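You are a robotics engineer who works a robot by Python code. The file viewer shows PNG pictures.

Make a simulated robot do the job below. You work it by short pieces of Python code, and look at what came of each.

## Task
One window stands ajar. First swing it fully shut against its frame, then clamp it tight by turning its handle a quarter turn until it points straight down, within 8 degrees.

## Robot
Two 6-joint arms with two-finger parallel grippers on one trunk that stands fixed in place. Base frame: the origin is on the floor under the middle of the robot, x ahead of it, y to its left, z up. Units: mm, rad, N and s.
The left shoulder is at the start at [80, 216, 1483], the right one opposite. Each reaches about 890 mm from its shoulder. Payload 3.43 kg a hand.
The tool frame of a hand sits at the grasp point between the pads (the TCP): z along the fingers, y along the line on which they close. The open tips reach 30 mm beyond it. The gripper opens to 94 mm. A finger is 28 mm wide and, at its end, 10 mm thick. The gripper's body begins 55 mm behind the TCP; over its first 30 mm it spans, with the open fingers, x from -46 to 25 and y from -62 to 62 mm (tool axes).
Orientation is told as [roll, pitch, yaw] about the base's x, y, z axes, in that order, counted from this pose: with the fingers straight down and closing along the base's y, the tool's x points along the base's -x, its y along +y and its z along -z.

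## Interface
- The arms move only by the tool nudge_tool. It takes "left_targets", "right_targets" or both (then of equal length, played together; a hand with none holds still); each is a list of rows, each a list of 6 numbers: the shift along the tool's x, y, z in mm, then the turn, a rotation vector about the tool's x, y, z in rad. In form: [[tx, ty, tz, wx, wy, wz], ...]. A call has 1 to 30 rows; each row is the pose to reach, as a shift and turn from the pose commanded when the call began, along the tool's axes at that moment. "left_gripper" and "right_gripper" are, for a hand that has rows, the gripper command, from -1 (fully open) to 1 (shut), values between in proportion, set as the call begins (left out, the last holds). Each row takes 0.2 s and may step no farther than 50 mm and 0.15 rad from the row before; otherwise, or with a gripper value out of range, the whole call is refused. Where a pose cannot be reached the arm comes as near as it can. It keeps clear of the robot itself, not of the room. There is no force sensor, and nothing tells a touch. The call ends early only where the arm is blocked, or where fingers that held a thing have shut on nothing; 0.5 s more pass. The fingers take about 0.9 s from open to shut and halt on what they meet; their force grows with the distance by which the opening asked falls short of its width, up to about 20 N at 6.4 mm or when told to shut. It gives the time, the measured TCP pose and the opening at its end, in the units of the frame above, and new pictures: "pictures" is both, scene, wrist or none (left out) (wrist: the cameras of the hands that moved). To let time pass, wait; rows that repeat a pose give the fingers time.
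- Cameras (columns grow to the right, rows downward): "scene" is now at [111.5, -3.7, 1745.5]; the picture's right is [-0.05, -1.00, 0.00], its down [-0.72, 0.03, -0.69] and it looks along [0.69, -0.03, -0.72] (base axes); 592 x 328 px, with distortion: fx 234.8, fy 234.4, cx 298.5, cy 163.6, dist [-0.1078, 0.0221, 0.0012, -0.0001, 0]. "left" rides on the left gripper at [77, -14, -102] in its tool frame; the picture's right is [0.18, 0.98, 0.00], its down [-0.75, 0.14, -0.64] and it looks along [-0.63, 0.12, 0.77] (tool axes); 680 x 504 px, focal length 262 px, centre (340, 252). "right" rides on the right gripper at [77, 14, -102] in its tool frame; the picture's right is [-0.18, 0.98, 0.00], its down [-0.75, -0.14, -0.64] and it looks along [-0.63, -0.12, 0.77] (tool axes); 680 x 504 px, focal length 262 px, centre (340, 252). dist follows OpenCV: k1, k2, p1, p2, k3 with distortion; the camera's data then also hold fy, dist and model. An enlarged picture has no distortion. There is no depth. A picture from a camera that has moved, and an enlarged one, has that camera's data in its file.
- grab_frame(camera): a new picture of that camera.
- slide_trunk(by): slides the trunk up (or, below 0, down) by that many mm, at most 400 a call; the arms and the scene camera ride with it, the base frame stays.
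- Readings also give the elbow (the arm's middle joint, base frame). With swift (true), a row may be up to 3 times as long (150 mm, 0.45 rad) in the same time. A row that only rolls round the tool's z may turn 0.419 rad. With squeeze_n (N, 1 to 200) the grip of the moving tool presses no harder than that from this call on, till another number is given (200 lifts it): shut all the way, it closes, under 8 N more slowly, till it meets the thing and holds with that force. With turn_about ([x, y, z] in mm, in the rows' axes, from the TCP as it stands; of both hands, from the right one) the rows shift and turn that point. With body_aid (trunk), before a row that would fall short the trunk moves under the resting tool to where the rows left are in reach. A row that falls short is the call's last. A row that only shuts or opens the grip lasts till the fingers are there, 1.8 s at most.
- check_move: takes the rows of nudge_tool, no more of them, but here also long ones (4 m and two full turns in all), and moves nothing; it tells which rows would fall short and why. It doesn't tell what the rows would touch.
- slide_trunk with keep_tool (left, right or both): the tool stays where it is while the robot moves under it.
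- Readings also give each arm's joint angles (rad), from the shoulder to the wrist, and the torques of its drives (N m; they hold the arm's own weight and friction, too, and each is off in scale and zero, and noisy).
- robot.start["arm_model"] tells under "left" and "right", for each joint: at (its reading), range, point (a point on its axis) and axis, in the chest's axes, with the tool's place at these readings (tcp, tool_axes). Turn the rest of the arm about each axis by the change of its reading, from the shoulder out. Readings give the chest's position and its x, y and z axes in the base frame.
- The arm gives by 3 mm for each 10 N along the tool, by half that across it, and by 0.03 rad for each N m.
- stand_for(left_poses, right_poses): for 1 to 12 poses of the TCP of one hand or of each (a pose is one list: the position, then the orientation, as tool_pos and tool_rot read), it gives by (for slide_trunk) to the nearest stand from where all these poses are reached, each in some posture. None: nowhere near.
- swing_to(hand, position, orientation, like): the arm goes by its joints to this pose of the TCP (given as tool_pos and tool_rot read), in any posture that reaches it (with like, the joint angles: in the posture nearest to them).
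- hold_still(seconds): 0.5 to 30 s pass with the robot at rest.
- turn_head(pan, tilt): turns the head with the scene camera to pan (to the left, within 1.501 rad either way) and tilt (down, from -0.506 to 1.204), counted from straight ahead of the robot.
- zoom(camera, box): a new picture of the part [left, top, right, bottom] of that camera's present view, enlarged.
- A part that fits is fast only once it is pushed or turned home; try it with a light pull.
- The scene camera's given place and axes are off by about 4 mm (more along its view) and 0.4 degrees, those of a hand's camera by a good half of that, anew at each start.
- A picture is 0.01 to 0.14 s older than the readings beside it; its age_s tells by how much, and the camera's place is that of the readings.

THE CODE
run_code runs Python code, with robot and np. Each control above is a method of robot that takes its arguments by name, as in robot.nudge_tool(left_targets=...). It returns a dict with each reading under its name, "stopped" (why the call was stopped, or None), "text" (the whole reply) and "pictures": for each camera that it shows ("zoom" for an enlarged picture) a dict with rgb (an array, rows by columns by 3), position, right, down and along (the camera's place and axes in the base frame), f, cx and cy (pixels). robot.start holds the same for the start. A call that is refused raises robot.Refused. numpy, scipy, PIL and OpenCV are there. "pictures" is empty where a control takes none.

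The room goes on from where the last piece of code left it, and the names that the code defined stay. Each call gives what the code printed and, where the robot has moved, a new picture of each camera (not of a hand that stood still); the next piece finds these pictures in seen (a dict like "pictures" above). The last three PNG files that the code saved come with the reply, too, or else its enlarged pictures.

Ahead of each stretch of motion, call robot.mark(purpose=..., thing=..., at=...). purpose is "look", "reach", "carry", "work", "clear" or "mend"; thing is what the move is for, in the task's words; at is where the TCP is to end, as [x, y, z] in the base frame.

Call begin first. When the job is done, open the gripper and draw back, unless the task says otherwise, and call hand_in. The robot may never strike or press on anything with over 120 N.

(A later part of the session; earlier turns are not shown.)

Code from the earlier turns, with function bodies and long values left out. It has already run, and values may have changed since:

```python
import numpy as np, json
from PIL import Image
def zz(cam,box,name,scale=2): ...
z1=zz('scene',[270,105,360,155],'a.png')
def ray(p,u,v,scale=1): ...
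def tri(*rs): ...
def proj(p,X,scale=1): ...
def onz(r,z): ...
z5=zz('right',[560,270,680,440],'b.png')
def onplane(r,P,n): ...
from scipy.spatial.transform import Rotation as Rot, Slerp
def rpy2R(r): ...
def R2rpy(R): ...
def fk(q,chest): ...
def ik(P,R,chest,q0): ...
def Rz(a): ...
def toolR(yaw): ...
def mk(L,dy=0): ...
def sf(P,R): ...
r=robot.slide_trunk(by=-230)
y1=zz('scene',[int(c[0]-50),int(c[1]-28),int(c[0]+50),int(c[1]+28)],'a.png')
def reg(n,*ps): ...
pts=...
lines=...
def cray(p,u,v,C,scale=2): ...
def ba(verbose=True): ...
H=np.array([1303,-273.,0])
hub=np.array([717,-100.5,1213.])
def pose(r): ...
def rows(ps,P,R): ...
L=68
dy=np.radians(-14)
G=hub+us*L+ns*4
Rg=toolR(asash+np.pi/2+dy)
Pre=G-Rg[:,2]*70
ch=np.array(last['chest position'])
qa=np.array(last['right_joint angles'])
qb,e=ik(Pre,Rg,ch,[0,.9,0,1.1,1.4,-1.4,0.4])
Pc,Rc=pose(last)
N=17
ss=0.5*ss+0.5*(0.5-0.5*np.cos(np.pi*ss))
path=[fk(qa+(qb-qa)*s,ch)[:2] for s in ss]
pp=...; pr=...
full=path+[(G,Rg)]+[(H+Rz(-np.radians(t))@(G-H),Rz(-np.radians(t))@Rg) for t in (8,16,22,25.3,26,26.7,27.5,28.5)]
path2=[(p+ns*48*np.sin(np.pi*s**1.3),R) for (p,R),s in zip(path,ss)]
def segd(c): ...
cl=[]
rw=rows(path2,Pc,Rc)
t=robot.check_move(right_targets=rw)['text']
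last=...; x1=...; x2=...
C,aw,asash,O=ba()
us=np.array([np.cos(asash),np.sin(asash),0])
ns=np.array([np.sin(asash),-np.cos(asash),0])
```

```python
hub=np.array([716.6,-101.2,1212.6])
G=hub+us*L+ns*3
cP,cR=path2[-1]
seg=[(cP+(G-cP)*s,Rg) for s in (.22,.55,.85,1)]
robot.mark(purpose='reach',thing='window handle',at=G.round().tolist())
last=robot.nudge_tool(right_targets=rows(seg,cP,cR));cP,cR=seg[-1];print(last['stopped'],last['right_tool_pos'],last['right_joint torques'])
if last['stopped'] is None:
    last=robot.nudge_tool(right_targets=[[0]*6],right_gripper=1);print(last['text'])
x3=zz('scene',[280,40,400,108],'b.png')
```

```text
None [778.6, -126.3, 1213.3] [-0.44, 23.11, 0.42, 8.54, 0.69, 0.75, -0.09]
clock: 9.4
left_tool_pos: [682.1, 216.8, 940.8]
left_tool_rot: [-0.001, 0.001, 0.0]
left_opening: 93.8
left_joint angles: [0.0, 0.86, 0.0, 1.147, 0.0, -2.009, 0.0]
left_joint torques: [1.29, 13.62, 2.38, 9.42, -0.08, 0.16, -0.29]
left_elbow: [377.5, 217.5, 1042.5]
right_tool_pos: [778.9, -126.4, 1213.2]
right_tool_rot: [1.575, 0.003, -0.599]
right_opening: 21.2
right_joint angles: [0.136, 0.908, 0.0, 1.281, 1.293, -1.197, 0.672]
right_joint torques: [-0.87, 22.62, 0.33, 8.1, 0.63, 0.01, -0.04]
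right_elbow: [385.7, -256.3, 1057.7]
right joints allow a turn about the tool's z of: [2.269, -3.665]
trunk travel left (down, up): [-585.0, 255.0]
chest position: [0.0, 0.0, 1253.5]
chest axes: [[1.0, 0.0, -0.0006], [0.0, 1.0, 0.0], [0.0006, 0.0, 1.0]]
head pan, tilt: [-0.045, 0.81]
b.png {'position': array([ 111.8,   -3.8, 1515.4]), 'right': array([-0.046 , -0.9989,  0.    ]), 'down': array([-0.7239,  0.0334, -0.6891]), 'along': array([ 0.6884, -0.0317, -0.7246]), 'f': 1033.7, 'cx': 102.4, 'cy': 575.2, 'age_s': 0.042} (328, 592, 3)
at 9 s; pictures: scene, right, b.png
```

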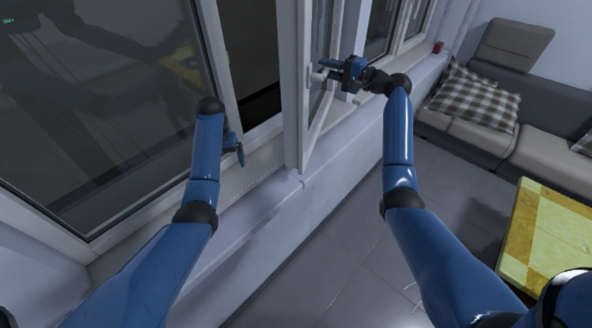

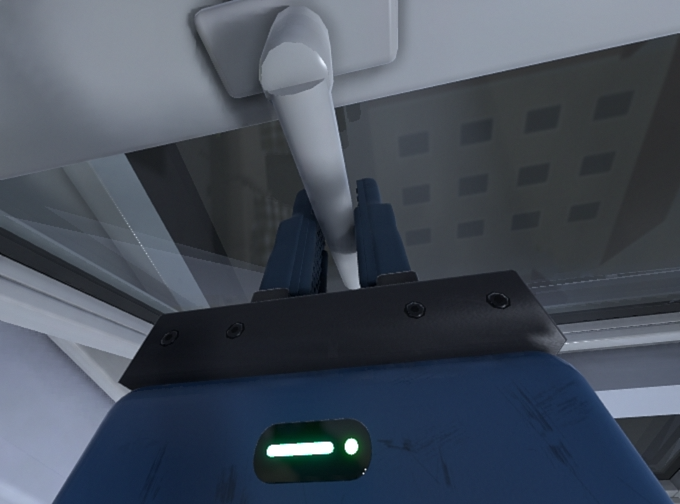

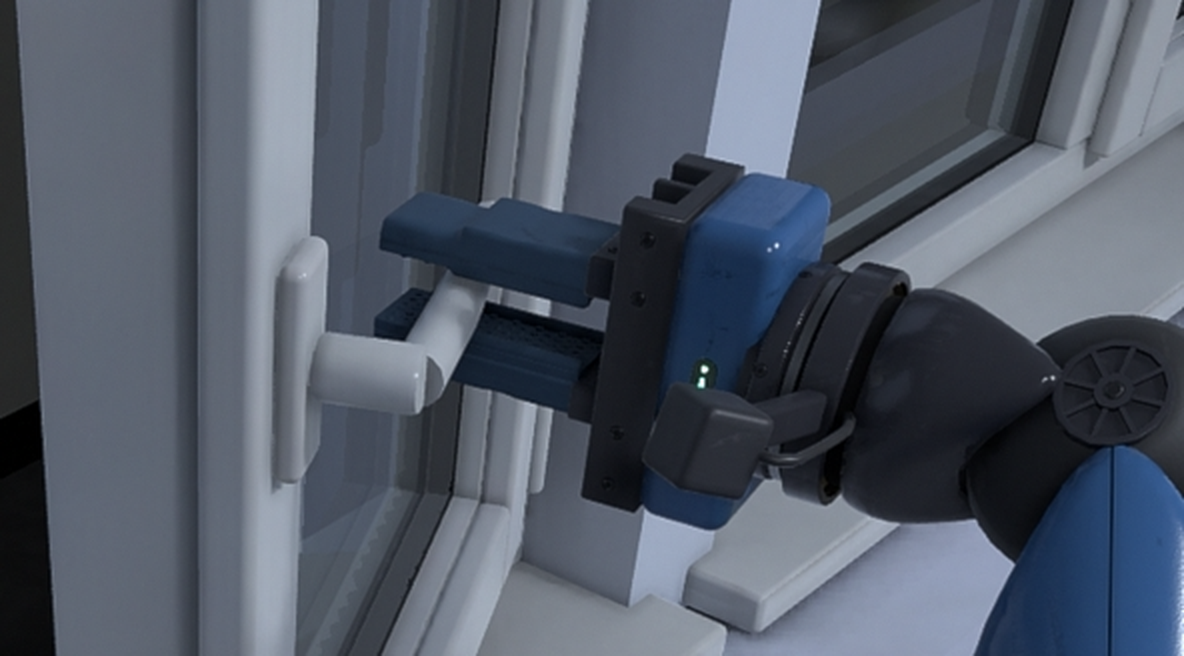

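```python
g0=zz('right',[170,0,510,300],'a.png',1);ref=dict(seen)
def arc(t): 
    Q=Rz(-np.radians(t));return H+Q@(G-H),Q@Rg
def ease(n):
    s=np.linspace(0,1,n+1)[1:];return .4*s+.6*(.5-.5*np.cos(np.pi*s))
def go(seg,**k):
    global cP,cR,last
    last=robot.nudge_tool(right_targets=rows(seg,cP,cR),**k);cP,cR=seg[-1]
    P,R=pose(last)
    print('stopped',last['stopped'],'pos',P,'err(tool)',(cR.T@(P-cP)).round(1),Rot.from_matrix(cR.T@R).as_rotvec().round(3),'open',last['right_opening'],'\nq',last['right_joint angles'],'tau',last['right_joint torques'],'chest',last['chest position'])
    if last['stopped']: print(last['text'])
seg=[arc(23.2*s) for s in ease(14)]
robot.mark(purpose='work',thing='window',at=seg[-1][0].round().tolist())
go(seg)
g1=zz('right',[170,0,510,300],'a.png',1)
Image.fromarray(np.hstack([g0['rgb'],g1['rgb']])).save('a.png')
x4=zz('scene',[190,25,320,100],'b.png')
x5=zz('scene',[215,105,335,175],'c.png')
```

```text
a.png {'position': array([ 657.9, -168.8, 1226.7]), 'right': array([ 0.1531, -0.1084,  0.9823]), 'down': array([ 0.2598, -0.9546, -0.1458]), 'along': array([ 0.9534,  0.2776, -0.118 ]), 'f': 439.4, 'cx': 340.0, 'cy': 423.4, 'age_s': 0.038} (504, 680, 3)
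stopped None pos [ 878.6   69.5 1213.2] err(tool) [2.3 0.6 0.9] [ 0.001 -0.     0.004] open 21.2 
q [-0.271, 1.115, 0.0, 0.843, 0.688, -0.485, 0.946] tau [0.83, 24.7, 0.42, 8.73, -0.05, 0.55, -0.02] chest [-0.5, 0.4, 1253.5]
a.png {'position': array([ 750.7,   78. , 1227.3]), 'right': array([ 0.1022, -0.1584,  0.9821]), 'down': array([-0.1342, -0.9805, -0.1441]), 'along': array([ 0.9857, -0.117 , -0.1214]), 'f': 439.4, 'cx': 340.0, 'cy': 423.4, 'age_s': 0.024} (504, 680, 3)
b.png {'position': array([ 111.2,   -3.3, 1515.4]), 'right': array([-4.600e-02, -9.989e-01,  3.000e-04]), 'down': array([-0.7236,  0.0331, -0.6895]), 'along': array([ 0.6887, -0.0319, -0.7243]), 'f': 919.5, 'cx': 478.3, 'cy': 580.1, 'age_s': 0.027} (328, 592, 3)
c.png {'position': array([ 111.2,   -3.3, 1515.4]), 'right': array([-4.600e-02, -9.989e-01,  3.000e-04]), 'down': array([-0.7236,  0.0331, -0.6895]), 'along': array([ 0.6887, -0.0319, -0.7243]), 'f': 1077.0, 'cx': 407.0, 'cy': 275.3, 'age_s': 0.027} (328, 592, 3)
at 13 s; pictures: scene, right, a.png, b.png, c.png
```

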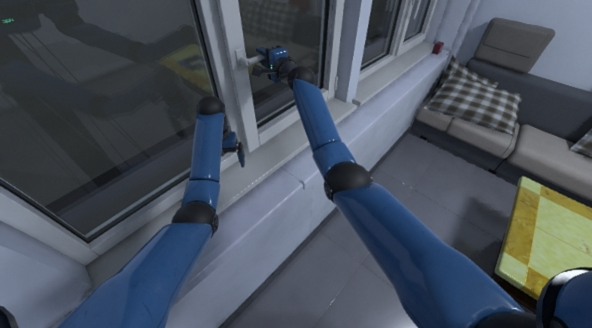

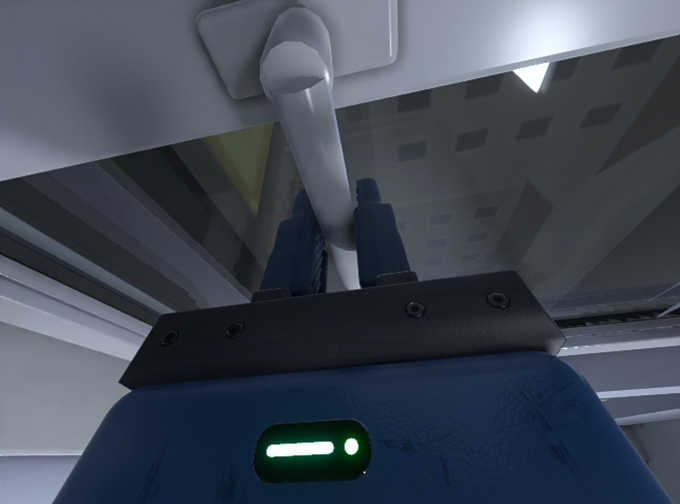

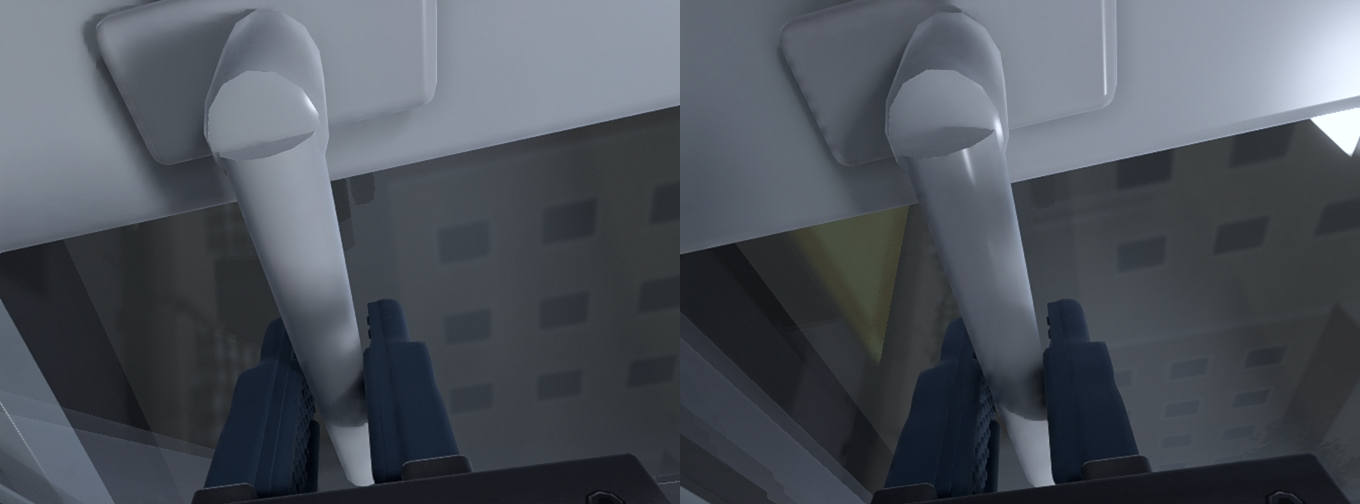

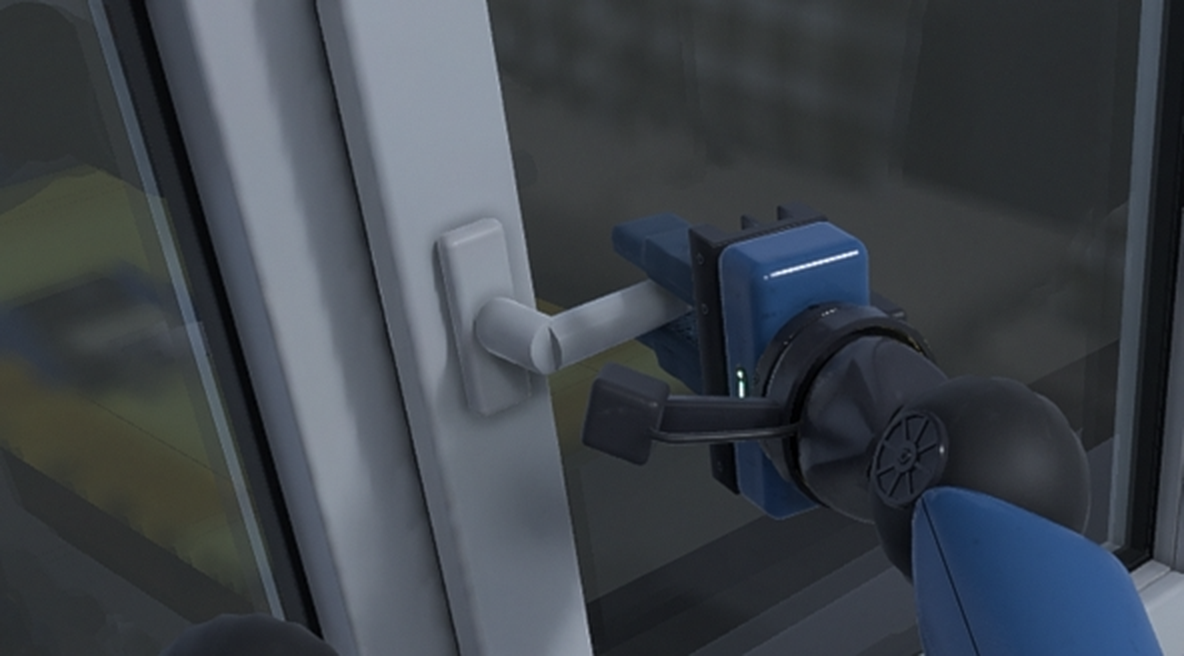

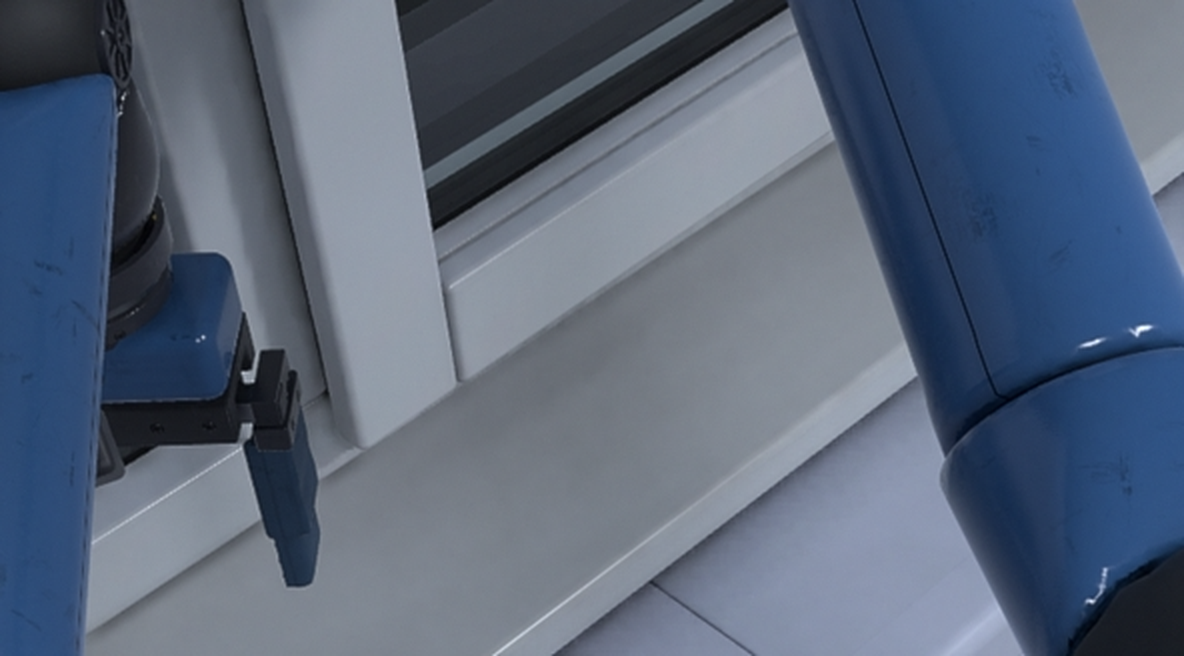

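```python
reg(0,x4,x5)
uw=np.array([np.cos(aw),np.sin(aw),0]); nw=np.array([np.sin(aw),-np.cos(aw),0])
for nm,X in [('foot',onz(cray(x5,364,448,C),816.9)),('stilein',onz(cray(x5,458,383,C),818)),('rail',onz(cray(x5,829,131,C),815.4)),('hub',onz(cray(x4,549,352,C),1212.7)),('hub pred',H+Rz(-np.radians(23.2))@(hub-H)),('foot pred',H+Rz(-np.radians(23.2))@(O['foot']-H)),('foot shut',H+Rz(aw-asash)@(O['foot']-H))]:
    print(nm,np.round(X,1),'off frame',round(X@nw+756.2,1),'along',round(X@uw,1))
x6=zz('left',[100,150,500,400],'a.png',1)
```

```text
foot [840.5 168.7 816.9] off frame 39.0 along 469.6
stilein [882.  127.8 818. ] off frame 38.1 along 527.9
rail [1079.   -60.5  815.4] off frame 29.9 along 800.3
hub [ 825.3  116.5 1212.7] off frame 86.5 along 496.1
hub pred [ 831.7  115.9 1212.6] off frame 82.3 along 501.0
foot pred [840.3 169.1 816.9] off frame 38.8 along 469.2
foot shut [857.1 186.  816.9] off frame 15.0 along 468.9
a.png {'position': array([ 603.5,  201.5, 1043.7]), 'right': array([-1.832e-01,  9.831e-01,  4.000e-04]), 'down': array([0.7545, 0.1403, 0.6411]), 'along': array([ 0.6302,  0.1178, -0.7674]), 'f': 444.6, 'cx': 408.0, 'cy': 212.9, 'age_s': 0.034} (504, 680, 3)
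at 13 s; pictures: a.png
```

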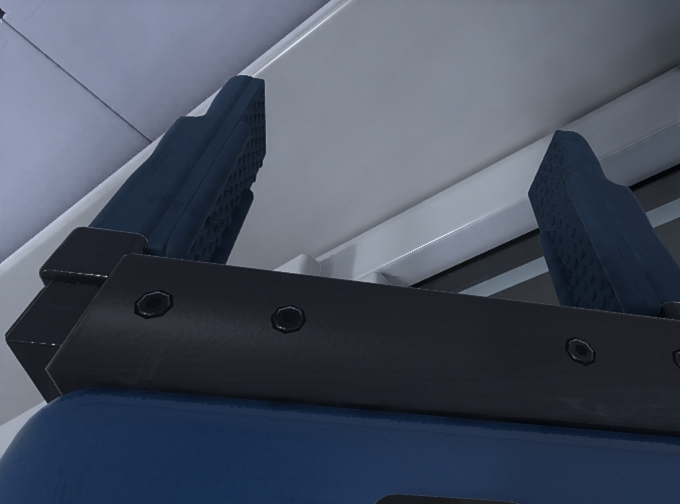

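```python
def arc2(t,dr=2.0):
    p,R=arc(t);rad=p-H;rad[2]=0;return p+rad/np.linalg.norm(rad)*dr,R
seg=[arc2(t) for t in (23.8,24.5,25.1,25.5,25.8)]
robot.mark(purpose='work',thing='window',at=seg[-1][0].round().tolist())
go(seg)
def look():
    global g1,x4,x5,x6b
    g1=robot.zoom(camera='right',box=[170,0,510,300])['pictures']['zoom']
    x6b=robot.zoom(camera='left',box=[220,260,360,340])['pictures']['zoom']
    x4=robot.zoom(camera='scene',box=[190,25,320,100])['pictures']['zoom']
    x5=robot.zoom(camera='scene',box=[215,105,335,175])['pictures']['zoom']
    Image.fromarray(np.hstack([g0['rgb'],g1['rgb'],x6b['rgb']])).save('a.png')
    for p,n in((x4,'b.png'),(x5,'c.png')): Image.fromarray(p['rgb']).resize((1184,656),Image.LANCZOS).save(n)
    reg(0,x4,x5);reg(1,g1);reg(2,x6b)
look()
```

```text
stopped None pos [ 890.1   82.1 1213.5] err(tool) [-2.8  0.9 -5.5] [-0.003 -0.001  0.003] open 21.6 
q [-0.3, 1.187, 0.0, 0.689, 0.656, -0.375, 0.951] tau [-4.34, 28.36, 0.49, 10.06, 0.31, 0.58, -0.01] chest [-1.0, -2.2, 1253.1]
at 14 s; pictures: scene, right, b.png, c.png
```

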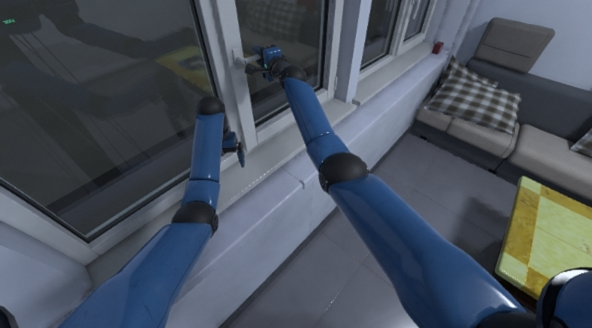

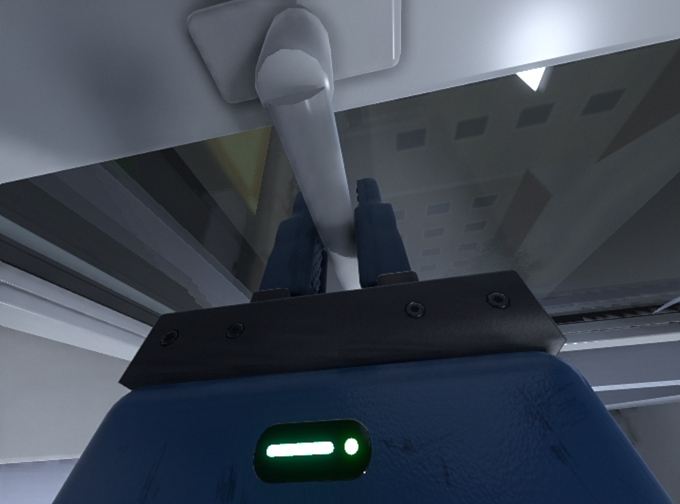

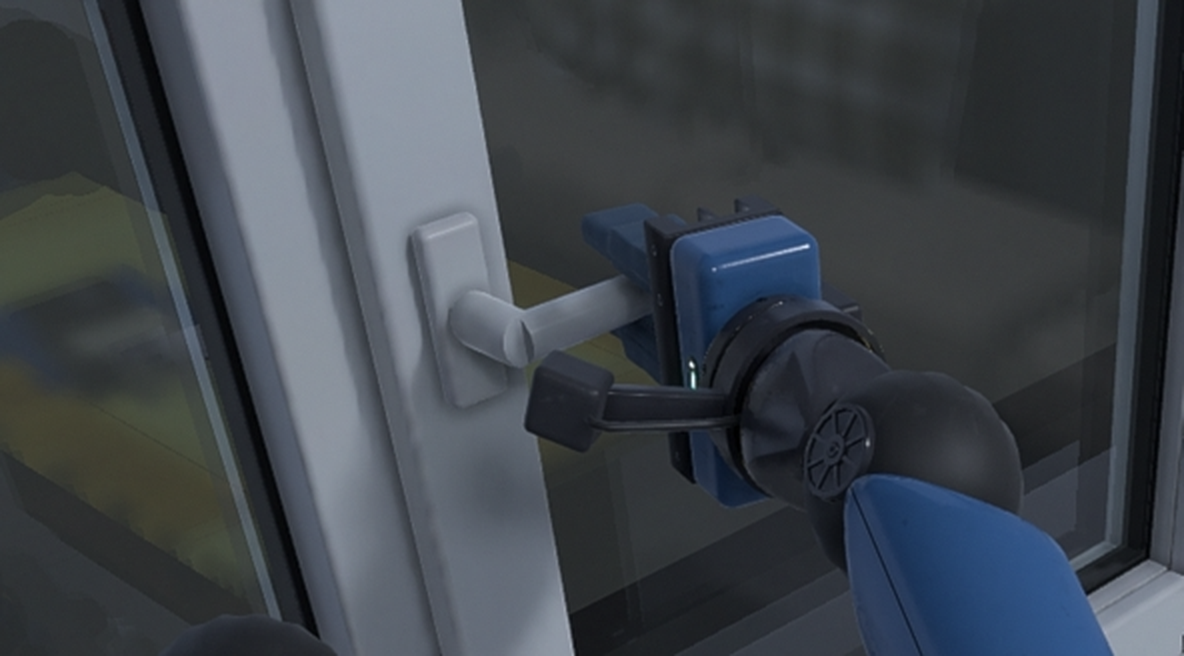

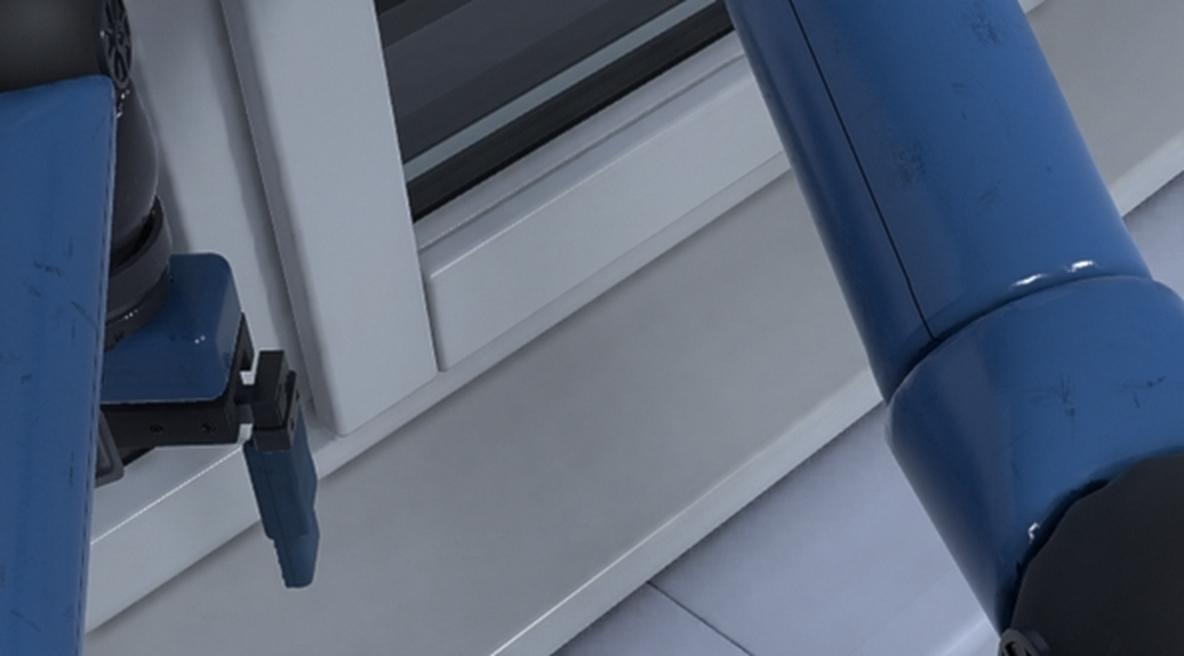

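```python
def rep(nm,X): print(nm,np.round(X,1),'off frame',round(X@nw+756.2,1),'along',round(X@uw,1))
rep('foot',onz(cray(x5,341,436,C),816.9));rep('stilein',onz(cray(x5,439,372,C),818));rep('rail',onz(cray(x5,783,151,C),815.4));rep('hub',onz(cray(x4,521,344,C),1212.7))
rep('hub tri',tri(cray(x4,521,344,C),cray(seen['right'] if reg(1,seen['right']) is None else 0,292,88,C,1))[0])
reg(1,ref['right'],g0);print(proj(ref['right'],hub),proj(g0,hub))
P,R=pose(last);rep('tcp',P);rep('cmd',cP)
n1=zz('scene',[385,0,445,60],'b.png')
n2=zz('left',[230,270,350,330],'c.png',1)
Image.fromarray(np.hstack([g0['rgb'][:280,40:480],g1['rgb'][:280,40:480]])).resize((1760,560),Image.LANCZOS).save('a.png')
```

```text
foot [849.7 179.2 816.9] off frame 25.1 along 468.6
stilein [890.9 136.3 818. ] off frame 25.8 along 528.0
rail [1062.9  -36.2  815.4] off frame 24.3 along 771.6
hub [ 834.6  126.5 1212.7] off frame 72.8 along 495.5
hub tri [ 836.   126.8 1212.3] off frame 71.6 along 496.3
[298.25276546  90.28551415] [269.87868939 151.77406314]
tcp [ 890.1   82.1 1213.5] off frame 64.4 along 566.1
cmd [ 893.5   87.3 1212.6] off frame 58.4 along 564.8
b.png {'position': array([ 109.4,   -5.9, 1515.5]), 'right': array([-0.046 , -0.9989, -0.0017]), 'down': array([-0.7227,  0.0344, -0.6903]), 'along': array([ 0.6896, -0.0306, -0.7235]), 'f': 1056.3, 'cx': -269.2, 'cy': 813.2, 'age_s': 0.028} (328, 592, 3)
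c.png {'position': array([ 604.6,  199.6, 1045.2]), 'right': array([-0.1847,  0.9828,  0.0012]), 'down': array([0.7526, 0.1406, 0.6433]), 'along': array([ 0.632 ,  0.1197, -0.7656]), 'f': 1482.1, 'cx': 623.3, 'cy': -20.0, 'age_s': 0.035} (504, 680, 3)
at 14 s; pictures: b.png, c.png, a.png
```

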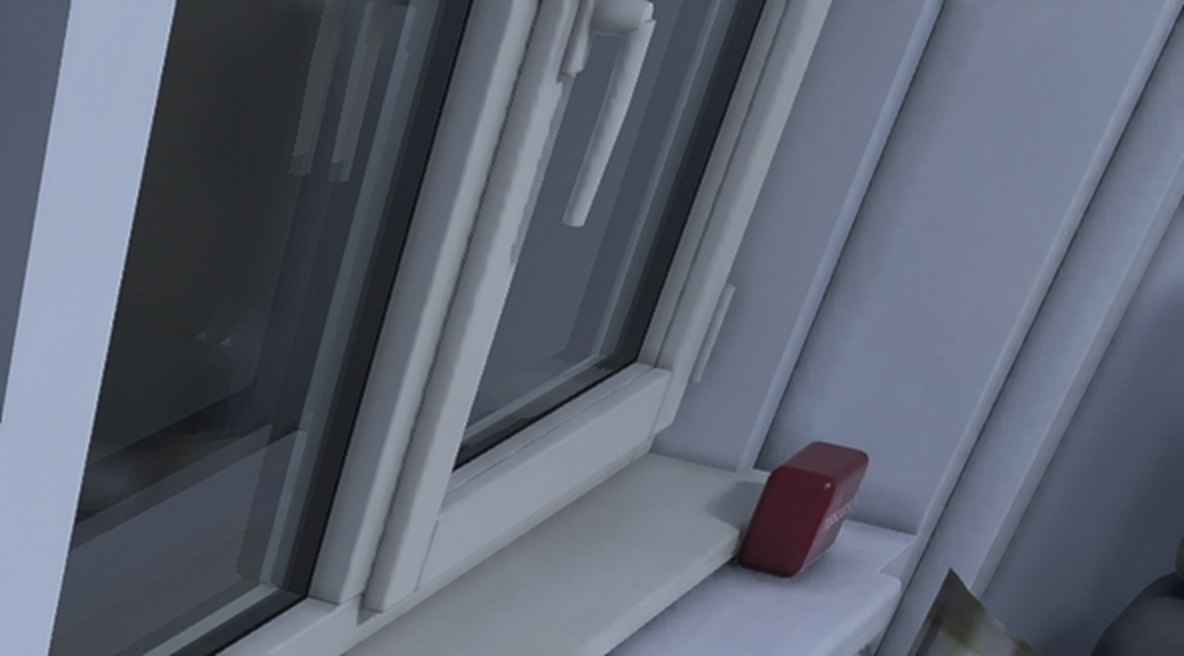

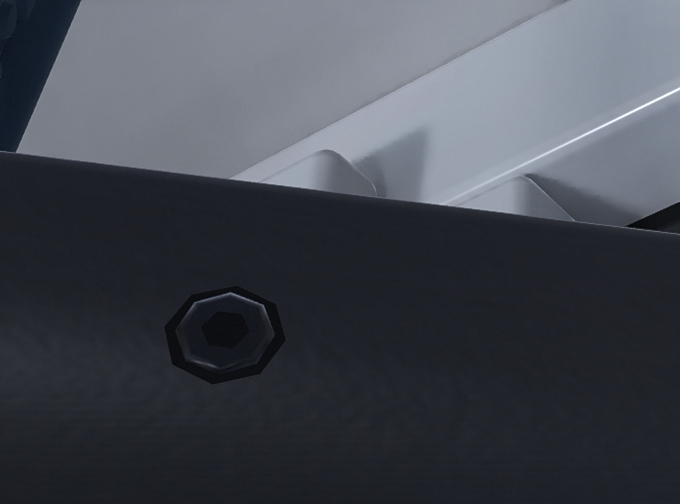

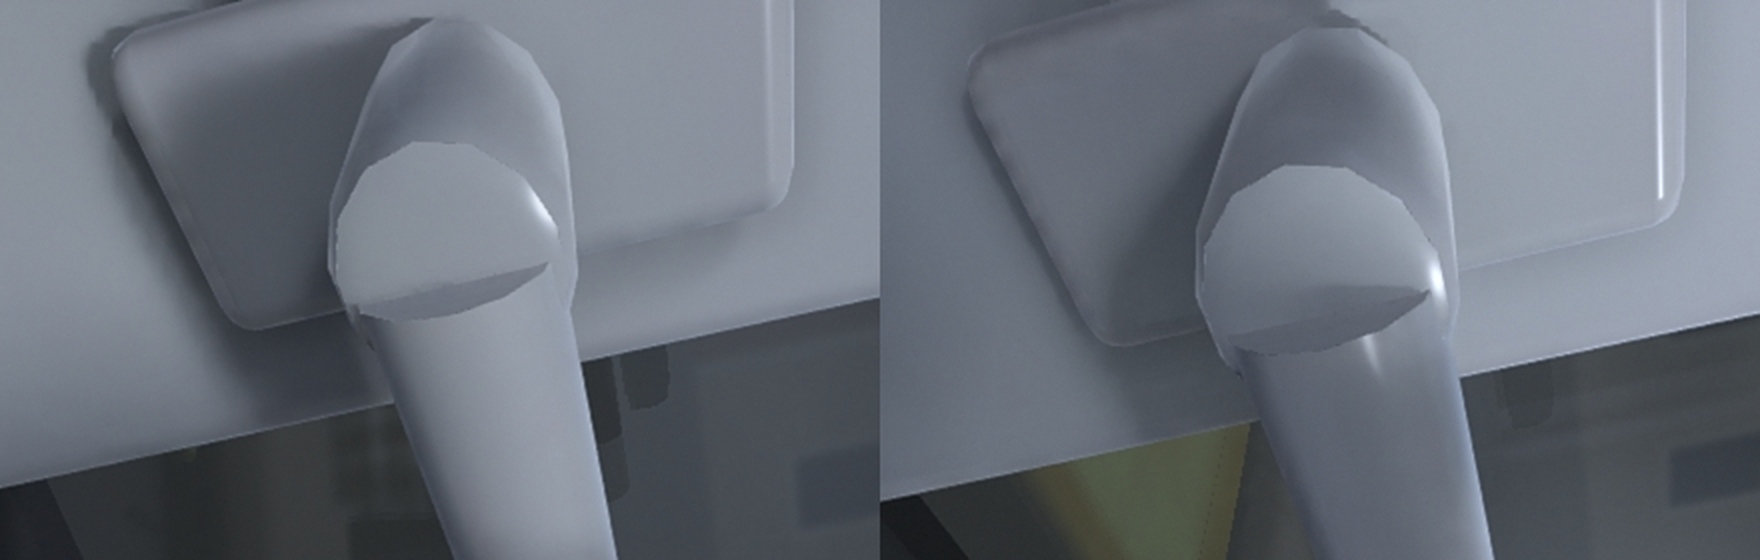

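```python
T0P,T0R=cP.copy(),cR.copy()
hc=uw*496.5+nw*(70-756.2)+[0,0,1212.6]
def turn(a):
    Q=Rot.from_rotvec(-nw*np.radians(a)).as_matrix()
    return hc+Q@(T0P-hc)+nw*np.interp(a,[0,20,45,90],[0,0.5,3.5,5.5]),Q@T0R
print(robot.check_move(right_targets=rows([turn(a) for a in range(6,96,6)],cP,cR))['text'])
seg=[turn(a) for a in (2,6,11,16,21,26,30)]
robot.mark(purpose='work',thing='window handle',at=turn(90)[0].round().tolist())
go(seg);look()
```

```text
every row is in reach
stopped None pos [ 886.5   84.2 1204.5] err(tool) [ 5.8 25.8 -7.1] [-0.043  0.006 -0.019] open 31.7 
q [-0.3, 1.203, 0.0, 0.682, 0.564, -0.469, 1.524] tau [-10.78, -2.19, 0.47, -6.31, 0.14, -6.48, 0.37] chest [-3.3, -3.2, 1253.9]
at 16 s; pictures: scene, right, b.png, c.png
```

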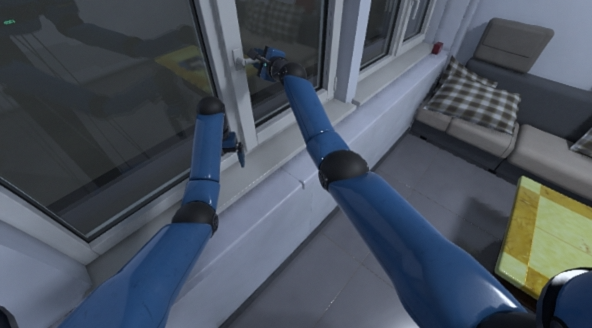

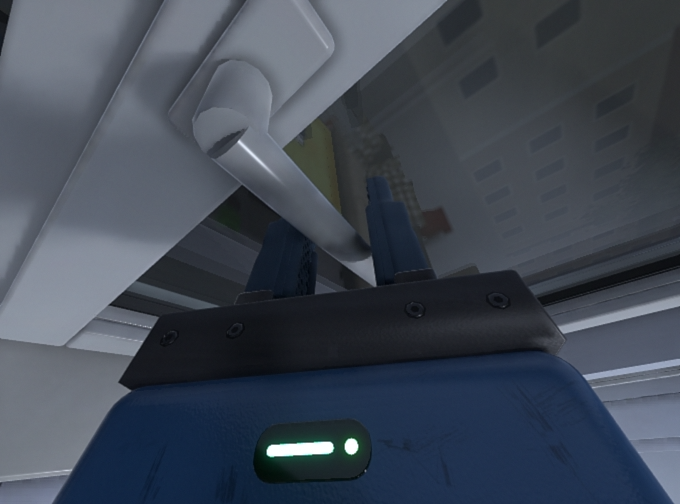

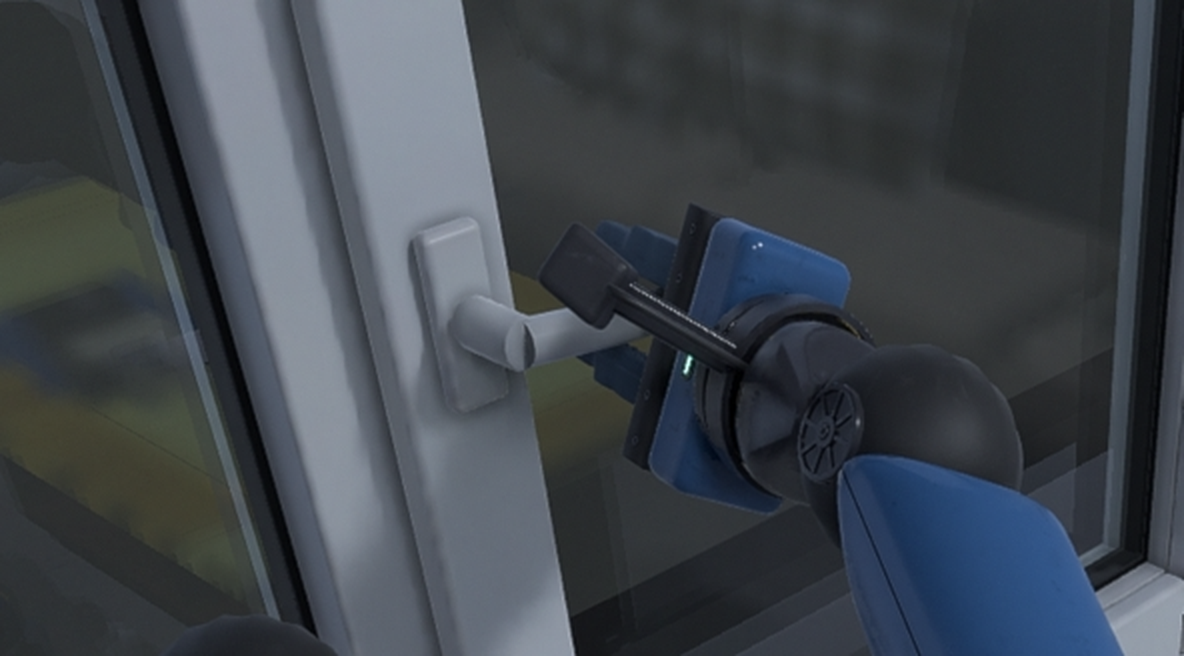

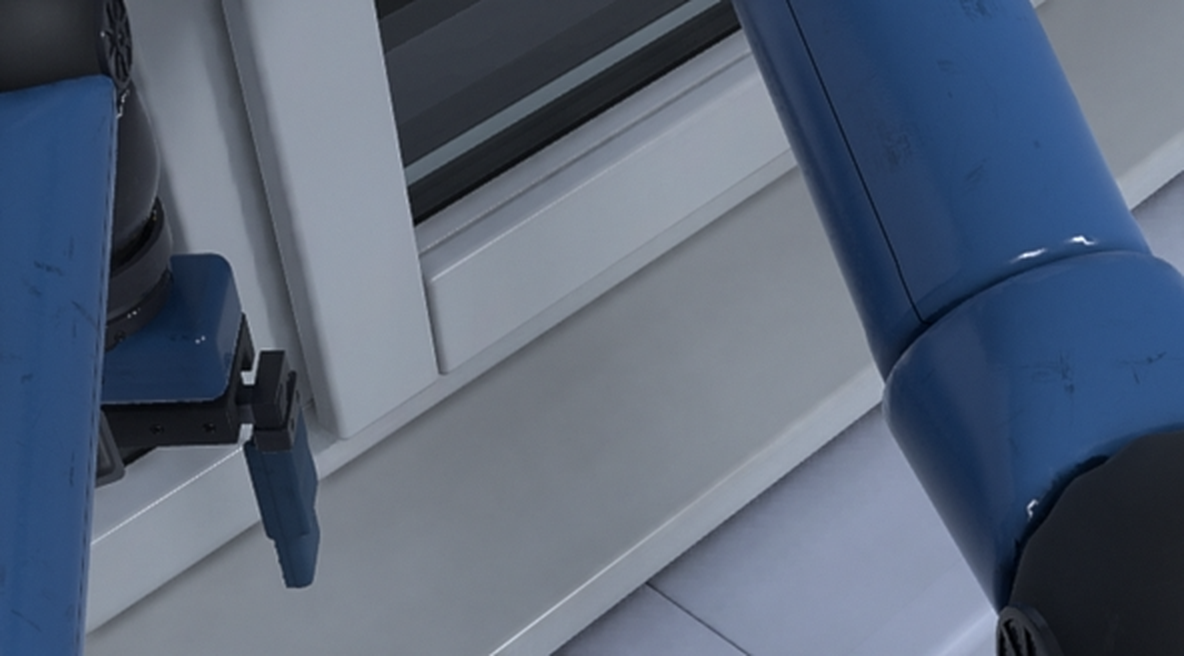

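```python
reg(2,n2)
rep('lip front',onz(cray(n2,330,149,C,1),815.5));rep('lip back',onz(cray(n2,375,186,C,1),815.5))
rep('frame edge',onz(cray(n2,678,89,C,1),822));rep('frame edge',onz(cray(n2,445,203,C,1),822))
w1=zz('right',[0,150,200,370],'a.png',2)
w2=zz('scene',[236,125,276,160],'b.png',2)
w3=zz('scene',[385,38,415,66],'c.png',2)
P,R=pose(last);rep('tcp',P);rep('cmd',cP);print(last['text'])
```

```text
lip front [852.  181.  815.5] off frame 22.2 along 468.9
lip back [862.4 191.8 815.5] off frame 7.2 along 468.5
frame edge [813.8 252.  822. ] off frame -0.4 along 391.5
frame edge [857.9 207.9 822. ] off frame -0.9 along 453.9
a.png {'position': array([ 770.6,   85.1, 1262.4]), 'right': array([ 0.379 , -0.4993,  0.7791]), 'down': array([-0.2716, -0.8649, -0.4222]), 'along': array([ 0.8846, -0.0515, -0.4635]), 'f': 599.2, 'cx': 778.9, 'cy': 233.7, 'age_s': 0.026} (504, 680, 3)
b.png {'position': array([ 106.6,   -7.1, 1515.8]), 'right': array([-0.0466, -0.9989, -0.0025]), 'down': array([-0.7212,  0.0353, -0.6918]), 'along': array([ 0.6911, -0.0304, -0.7221]), 'f': 2173.9, 'cx': 692.9, 'cy': 361.9, 'age_s': 0.029} (328, 592, 3)
c.png {'position': array([ 106.6,   -7.1, 1515.8]), 'right': array([-0.0466, -0.9989, -0.0025]), 'down': array([-0.7212,  0.0353, -0.6918]), 'along': array([ 0.6911, -0.0304, -0.7221]), 'f': 2374.4, 'cx': -782.7, 'cy': 1353.3, 'age_s': 0.029} (328, 592, 3)
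tcp [ 886.5   84.2 1204.5] off frame 65.5 along 562.1
cmd [ 885.9   92.6 1178.5] off frame 60.1 along 555.6
clock: 16.3
left_tool_pos: [680.8, 213.4, 943.3]
left_tool_rot: [0.001, -0.002, 0.0]
left_opening: 93.8
left_joint angles: [0.0, 0.86, 0.0, 1.147, 0.0, -2.007, 0.0]
left_joint torques: [1.56, 14.21, 2.22, 8.64, -0.24, 0.08, -0.19]
left_elbow: [377.5, 217.5, 1042.5]
right_tool_pos: [886.5, 84.2, 1204.5]
right_tool_rot: [1.476, 0.487, -1.072]
right_opening: 31.7
right_joint angles: [-0.3, 1.203, 0.0, 0.682, 0.564, -0.469, 1.524]
right_joint torques: [-10.78, -2.19, 0.47, -6.31, 0.14, -6.48, 0.37]
right_elbow: [417.6, -109.4, 1155.7]
right joints allow a turn about the tool's z of: [1.396, -4.538]
trunk travel left (down, up): [-585.0, 255.0]
chest position: [-3.3, -3.2, 1253.9]
chest axes: [[1.0, -0.0005, 0.0032], [0.0005, 1.0, 0.0023], [-0.0032, -0.0023, 1.0]]
head pan, tilt: [-0.045, 0.81]
at 16 s; pictures: a.png, b.png, c.png
```

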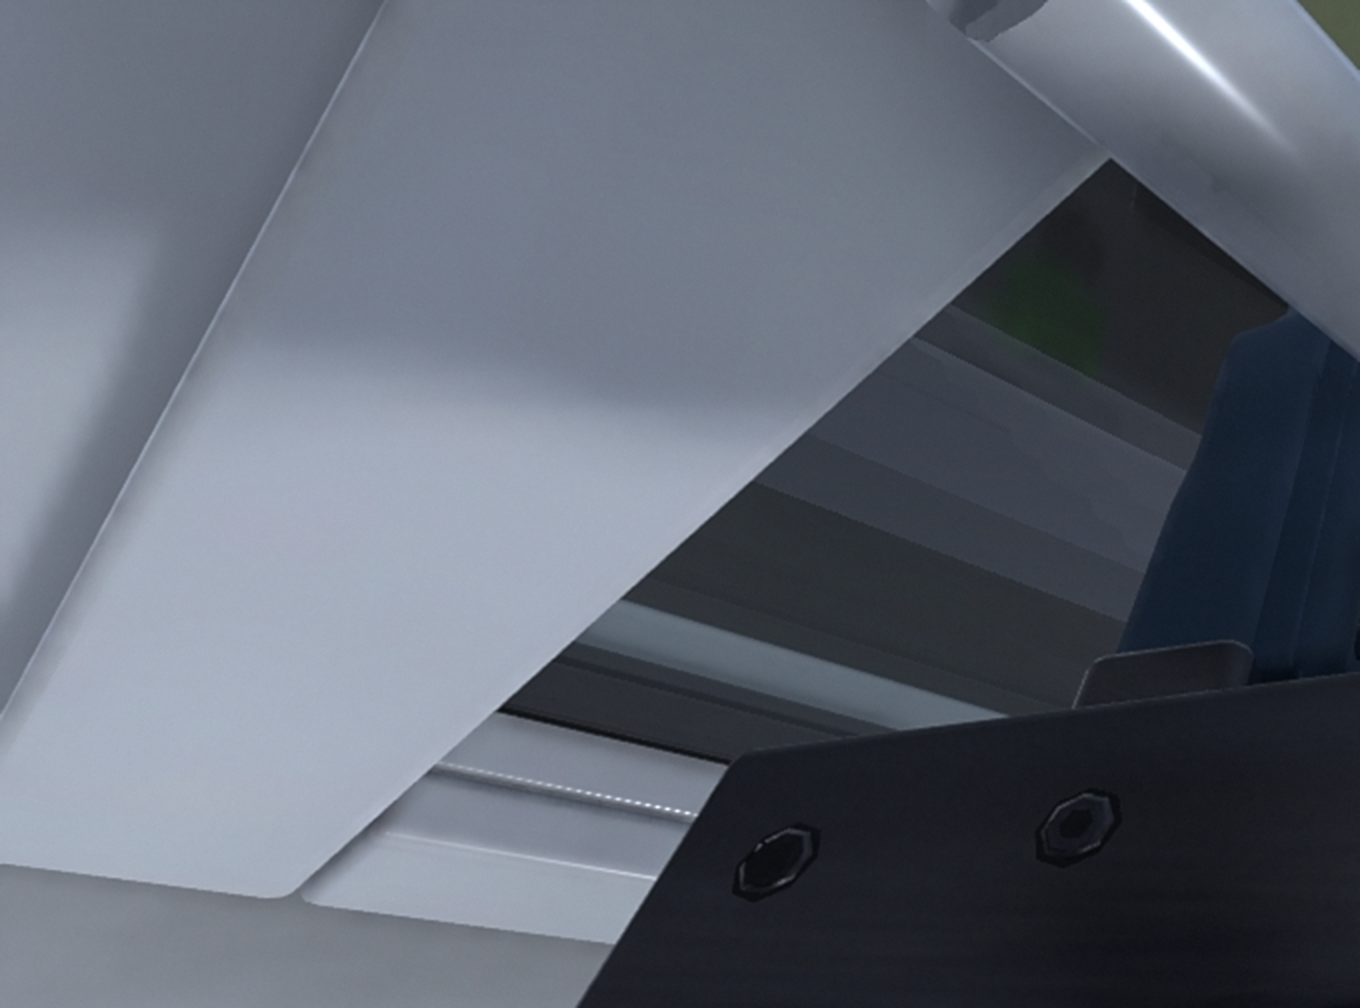

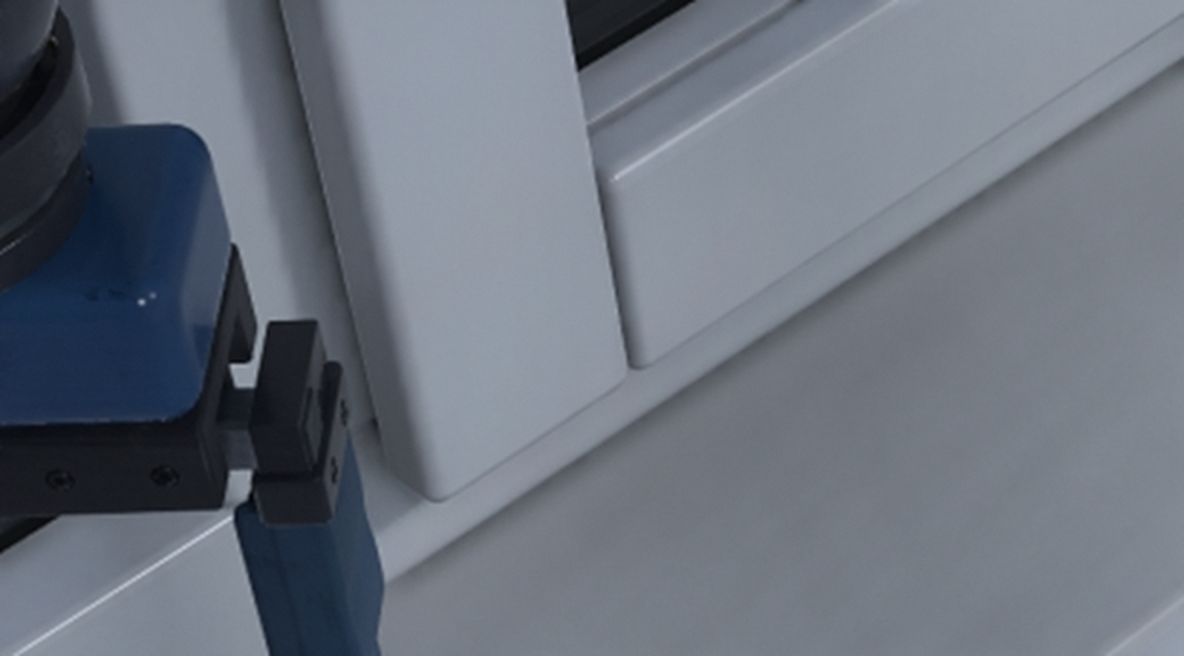

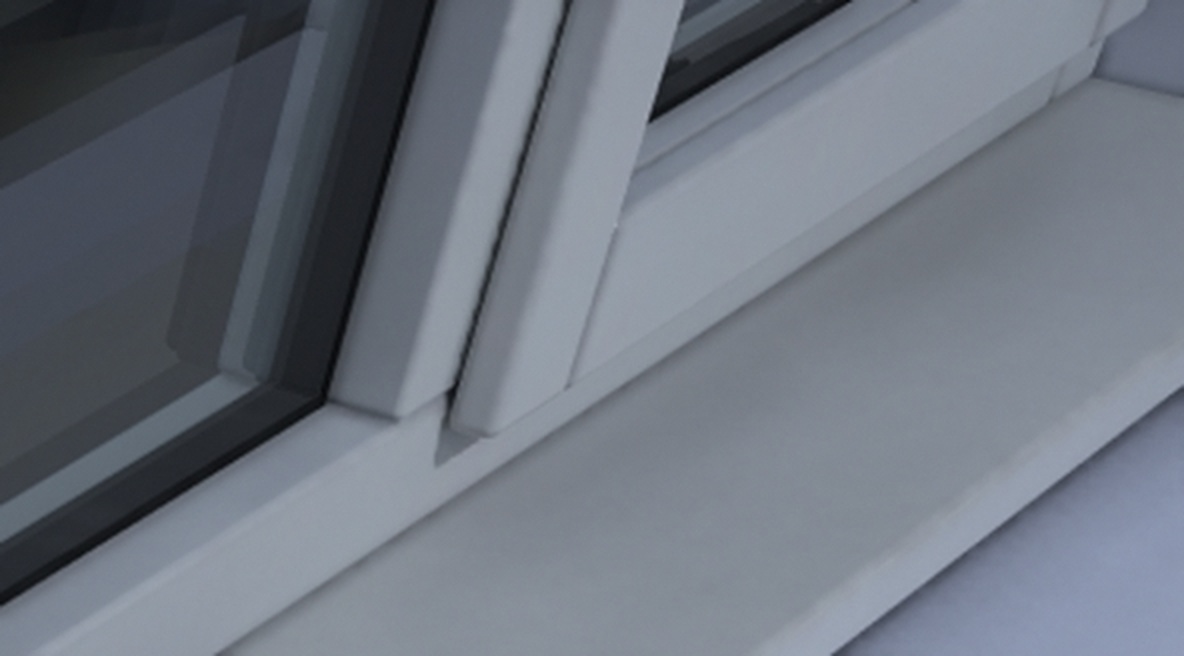

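```python
MR=robot.start['arm_model']['right'];ML=robot.start['arm_model']['left']
ch=np.array([0.3,-0.7,1253.5])
def W(al,off,z): return uw*al+nw*(off-756.2)+[0,0,z]
RL=toolR(np.radians(24))@Rot.from_rotvec([np.radians(8),0,0]).as_matrix();print(RL[:,2])
def lpose(off): return W(496,off,990)-RL@np.array([10,0,30.]),RL
M=ML
qa=np.array(last['left_joint angles']);lP,lR=fk(qa,ch)[:2];print(lP)
qb,e=ik(*lpose(40),ch,[-.2,.9,0,.9,-1.2,-.6,0]);print(qb.round(2),e)
print(ik(*lpose(0),ch,qb))
N=14;lpath=[]
for s in ease(N):
    w=np.full(7,s);w[0]=1-(1-s)**2.2;w[5]=s**1.25
    q=qa+(qb-qa)*w;p,R=fk(q,ch)[:2]
    lpath.append((p+nw*22*np.sin(np.pi*s),R))
pp,pr=lP,lR
for i,(p,R) in enumerate(lpath):
    o=57 if i<6 else 12
    cs=[p+R@np.array(c) for c in [(12,o,30),(-12,o,30),(12,-o,30),(-12,-o,30),(100,15,-85),(100,-40,-85),(25,62,-55),(25,-62,-55),(-46,62,-55),(-46,-62,-55)]]
    print(p.round(),round(np.linalg.norm(p-pp)),round(Rot.from_matrix(pr.T@R).magnitude(),3),'off frame',round(min(c@nw+756.2 for c in cs)),'zmin',round(min(c[2] for c in cs)),'wrist',(p-205*R[:,2]).round());pp,pr=p,R
M=MR
rseg=[turn(a) for a in (25,18,11,5,1,0)];rseg+= [rseg[-1]]*(N-len(rseg))
print(robot.check_move(right_targets=rows(rseg,cP,cR),left_targets=rows(lpath,lP,lR))['text'])
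print(fk(last['right_joint angles'],ch)[2].round())
```

```text
[ 0.9046549   0.40277831 -0.1391731 ]
[682.16969165 214.929186   941.11052368]
[-0.29  0.75  0.    0.96 -1.21 -0.76 -0.36] 1.933203179941796e-13
(array([-0.23207808,  0.84522135,  0.        ,  0.78405392, -1.2714041 ,
       -0.67897281, -0.27190673]), np.float64(2.0671589279566776e-13))
[682. 208. 937.] 8 0.044 off frame 50 zmin 905 wrist [ 680.  200. 1142.]
[685. 199. 932.] 11 0.067 off frame 57 zmin 896 wrist [ 678.  179. 1136.]
[690. 189. 926.] 12 0.091 off frame 66 zmin 886 wrist [ 673.  155. 1128.]
[698. 180. 922.] 13 0.116 off frame 73 zmin 877 wrist [ 668.  130. 1118.]
[709. 173. 920.] 14 0.138 off frame 69 zmin 870 wrist [ 662.  105. 1108.]
[724. 167. 923.] 16 0.158 off frame 61 zmin 867 wrist [ 656.   82. 1096.]
[741. 163. 929.] 18 0.172 off frame 82 zmin 896 wrist [ 651.   64. 1085.]
[759. 159. 939.] 21 0.179 off frame 71 zmin 907 wrist [ 648.   52. 1073.]
[777. 156. 951.] 22 0.179 off frame 60 zmin 922 wrist [ 646.   44. 1061.]
[795. 151. 964.] 22 0.171 off frame 52 zmin 927 wrist [ 646.   40. 1051.]
[809. 145. 975.] 19 0.155 off frame 44 zmin 931 wrist [ 646.   40. 1041.]
[821. 139. 984.] 16 0.134 off frame 40 zmin 935 wrist [ 648.   41. 1033.]
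[830. 133. 990.] 12 0.107 off frame 38 zmin 938 wrist [ 649.   44. 1027.]
[835. 128. 994.] 8 0.077 off frame 38 zmin 940 wrist [ 650.   45. 1023.]
every row is in reach
[[  80. -216. 1356.]
 [  80. -216. 1254.]
 [ 177. -186. 1215.]
 [ 416. -112. 1158.]
 [ 519.  -81. 1154.]
 [ 715.  -20. 1221.]
 [ 775.   16. 1215.]]
at 16 s; pictures: scene
```

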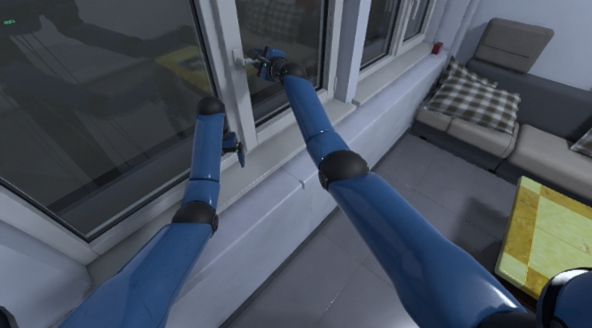

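```python
M=ML;N=18;lpath=[]
for s in ease(N):
    w=np.full(7,s);w[0]=1-(1-s)**2.2;w[5]=s**1.25
    p,R=fk(qa+(qb-qa)*w,ch)[:2];lpath.append((p+nw*22*np.sin(np.pi*s),R))
M=MR
rseg=[turn(a) for a in (25,18,11,5,1,0)];rseg+= [rseg[-1]]*(N-len(rseg))
def lposeof(r): return np.array(r['left_tool_pos']),rpy2R(r['left_tool_rot'])
def go2(rs=None,ls=None,**k):
    global cP,cR,lP,lR,last
    if rs: k['right_targets']=rows(rs,cP,cR)
    if ls: k['left_targets']=rows(ls,lP,lR)
    last=robot.nudge_tool(**k)
    if rs: cP,cR=rs[-1]
    if ls: lP,lR=ls[-1]
    print('stopped',last['stopped'],'chest',last['chest position'])
    for h,(P,R),a,b in(('right',pose(last),cP,cR),('left',lposeof(last),lP,lR)):
        print(h,P,'off',round(P@nw+756.2,1),'along',round(P@uw,1),'err(tool)',(b.T@(P-a)).round(1),Rot.from_matrix(b.T@R).as_rotvec().round(3),'open',last[h+'_opening'],'\n  q',last[h+'_joint angles'],'tau',last[h+'_joint torques'])
    if last['stopped']: print(last['text'])
robot.mark(purpose='mend',thing='window',at=lpath[-1][0].round().tolist())
go2(rseg,lpath,left_gripper=1);base=last
look()
l0=zz('left',[220,60,460,240],'a.png',2);reg(2,l0)
```

```text
stopped None chest [-0.1, -1.6, 1253.4]
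right [ 890.6   84.3 1205.3] off 62.5 along 564.9 err(tool) [-1.1 -7.3 -4. ] [ 0.015 -0.002  0.021] open 23.2 
  q [-0.304, 1.187, 0.0, 0.679, 0.632, -0.379, 0.99] tau [-1.49, 37.39, 0.48, 15.04, 0.04, 3.13, -0.58]
left [835.9 129.5 995.2] off 69.8 along 494.3 err(tool) [1.1 1.2 1.1] [0.003 0.003 0.002] open 0.0 
  q [-0.286, 0.756, 0.0, 0.96, -1.201, -0.761, -0.374] tau [1.4, 13.1, 2.43, 10.66, -0.71, 0.93, -0.29]
a.png {'position': array([709.1, 157.8, 996.1]), 'right': array([0.0534, 0.2213, 0.9737]), 'down': array([-0.2556, -0.9396,  0.2277]), 'along': array([ 0.9653, -0.2611,  0.0064]), 'f': 732.3, 'cx': 340.0, 'cy': 537.6, 'age_s': 0.023} (504, 680, 3)
at 21 s; pictures: scene, right, left, b.png, c.png, a.png
```

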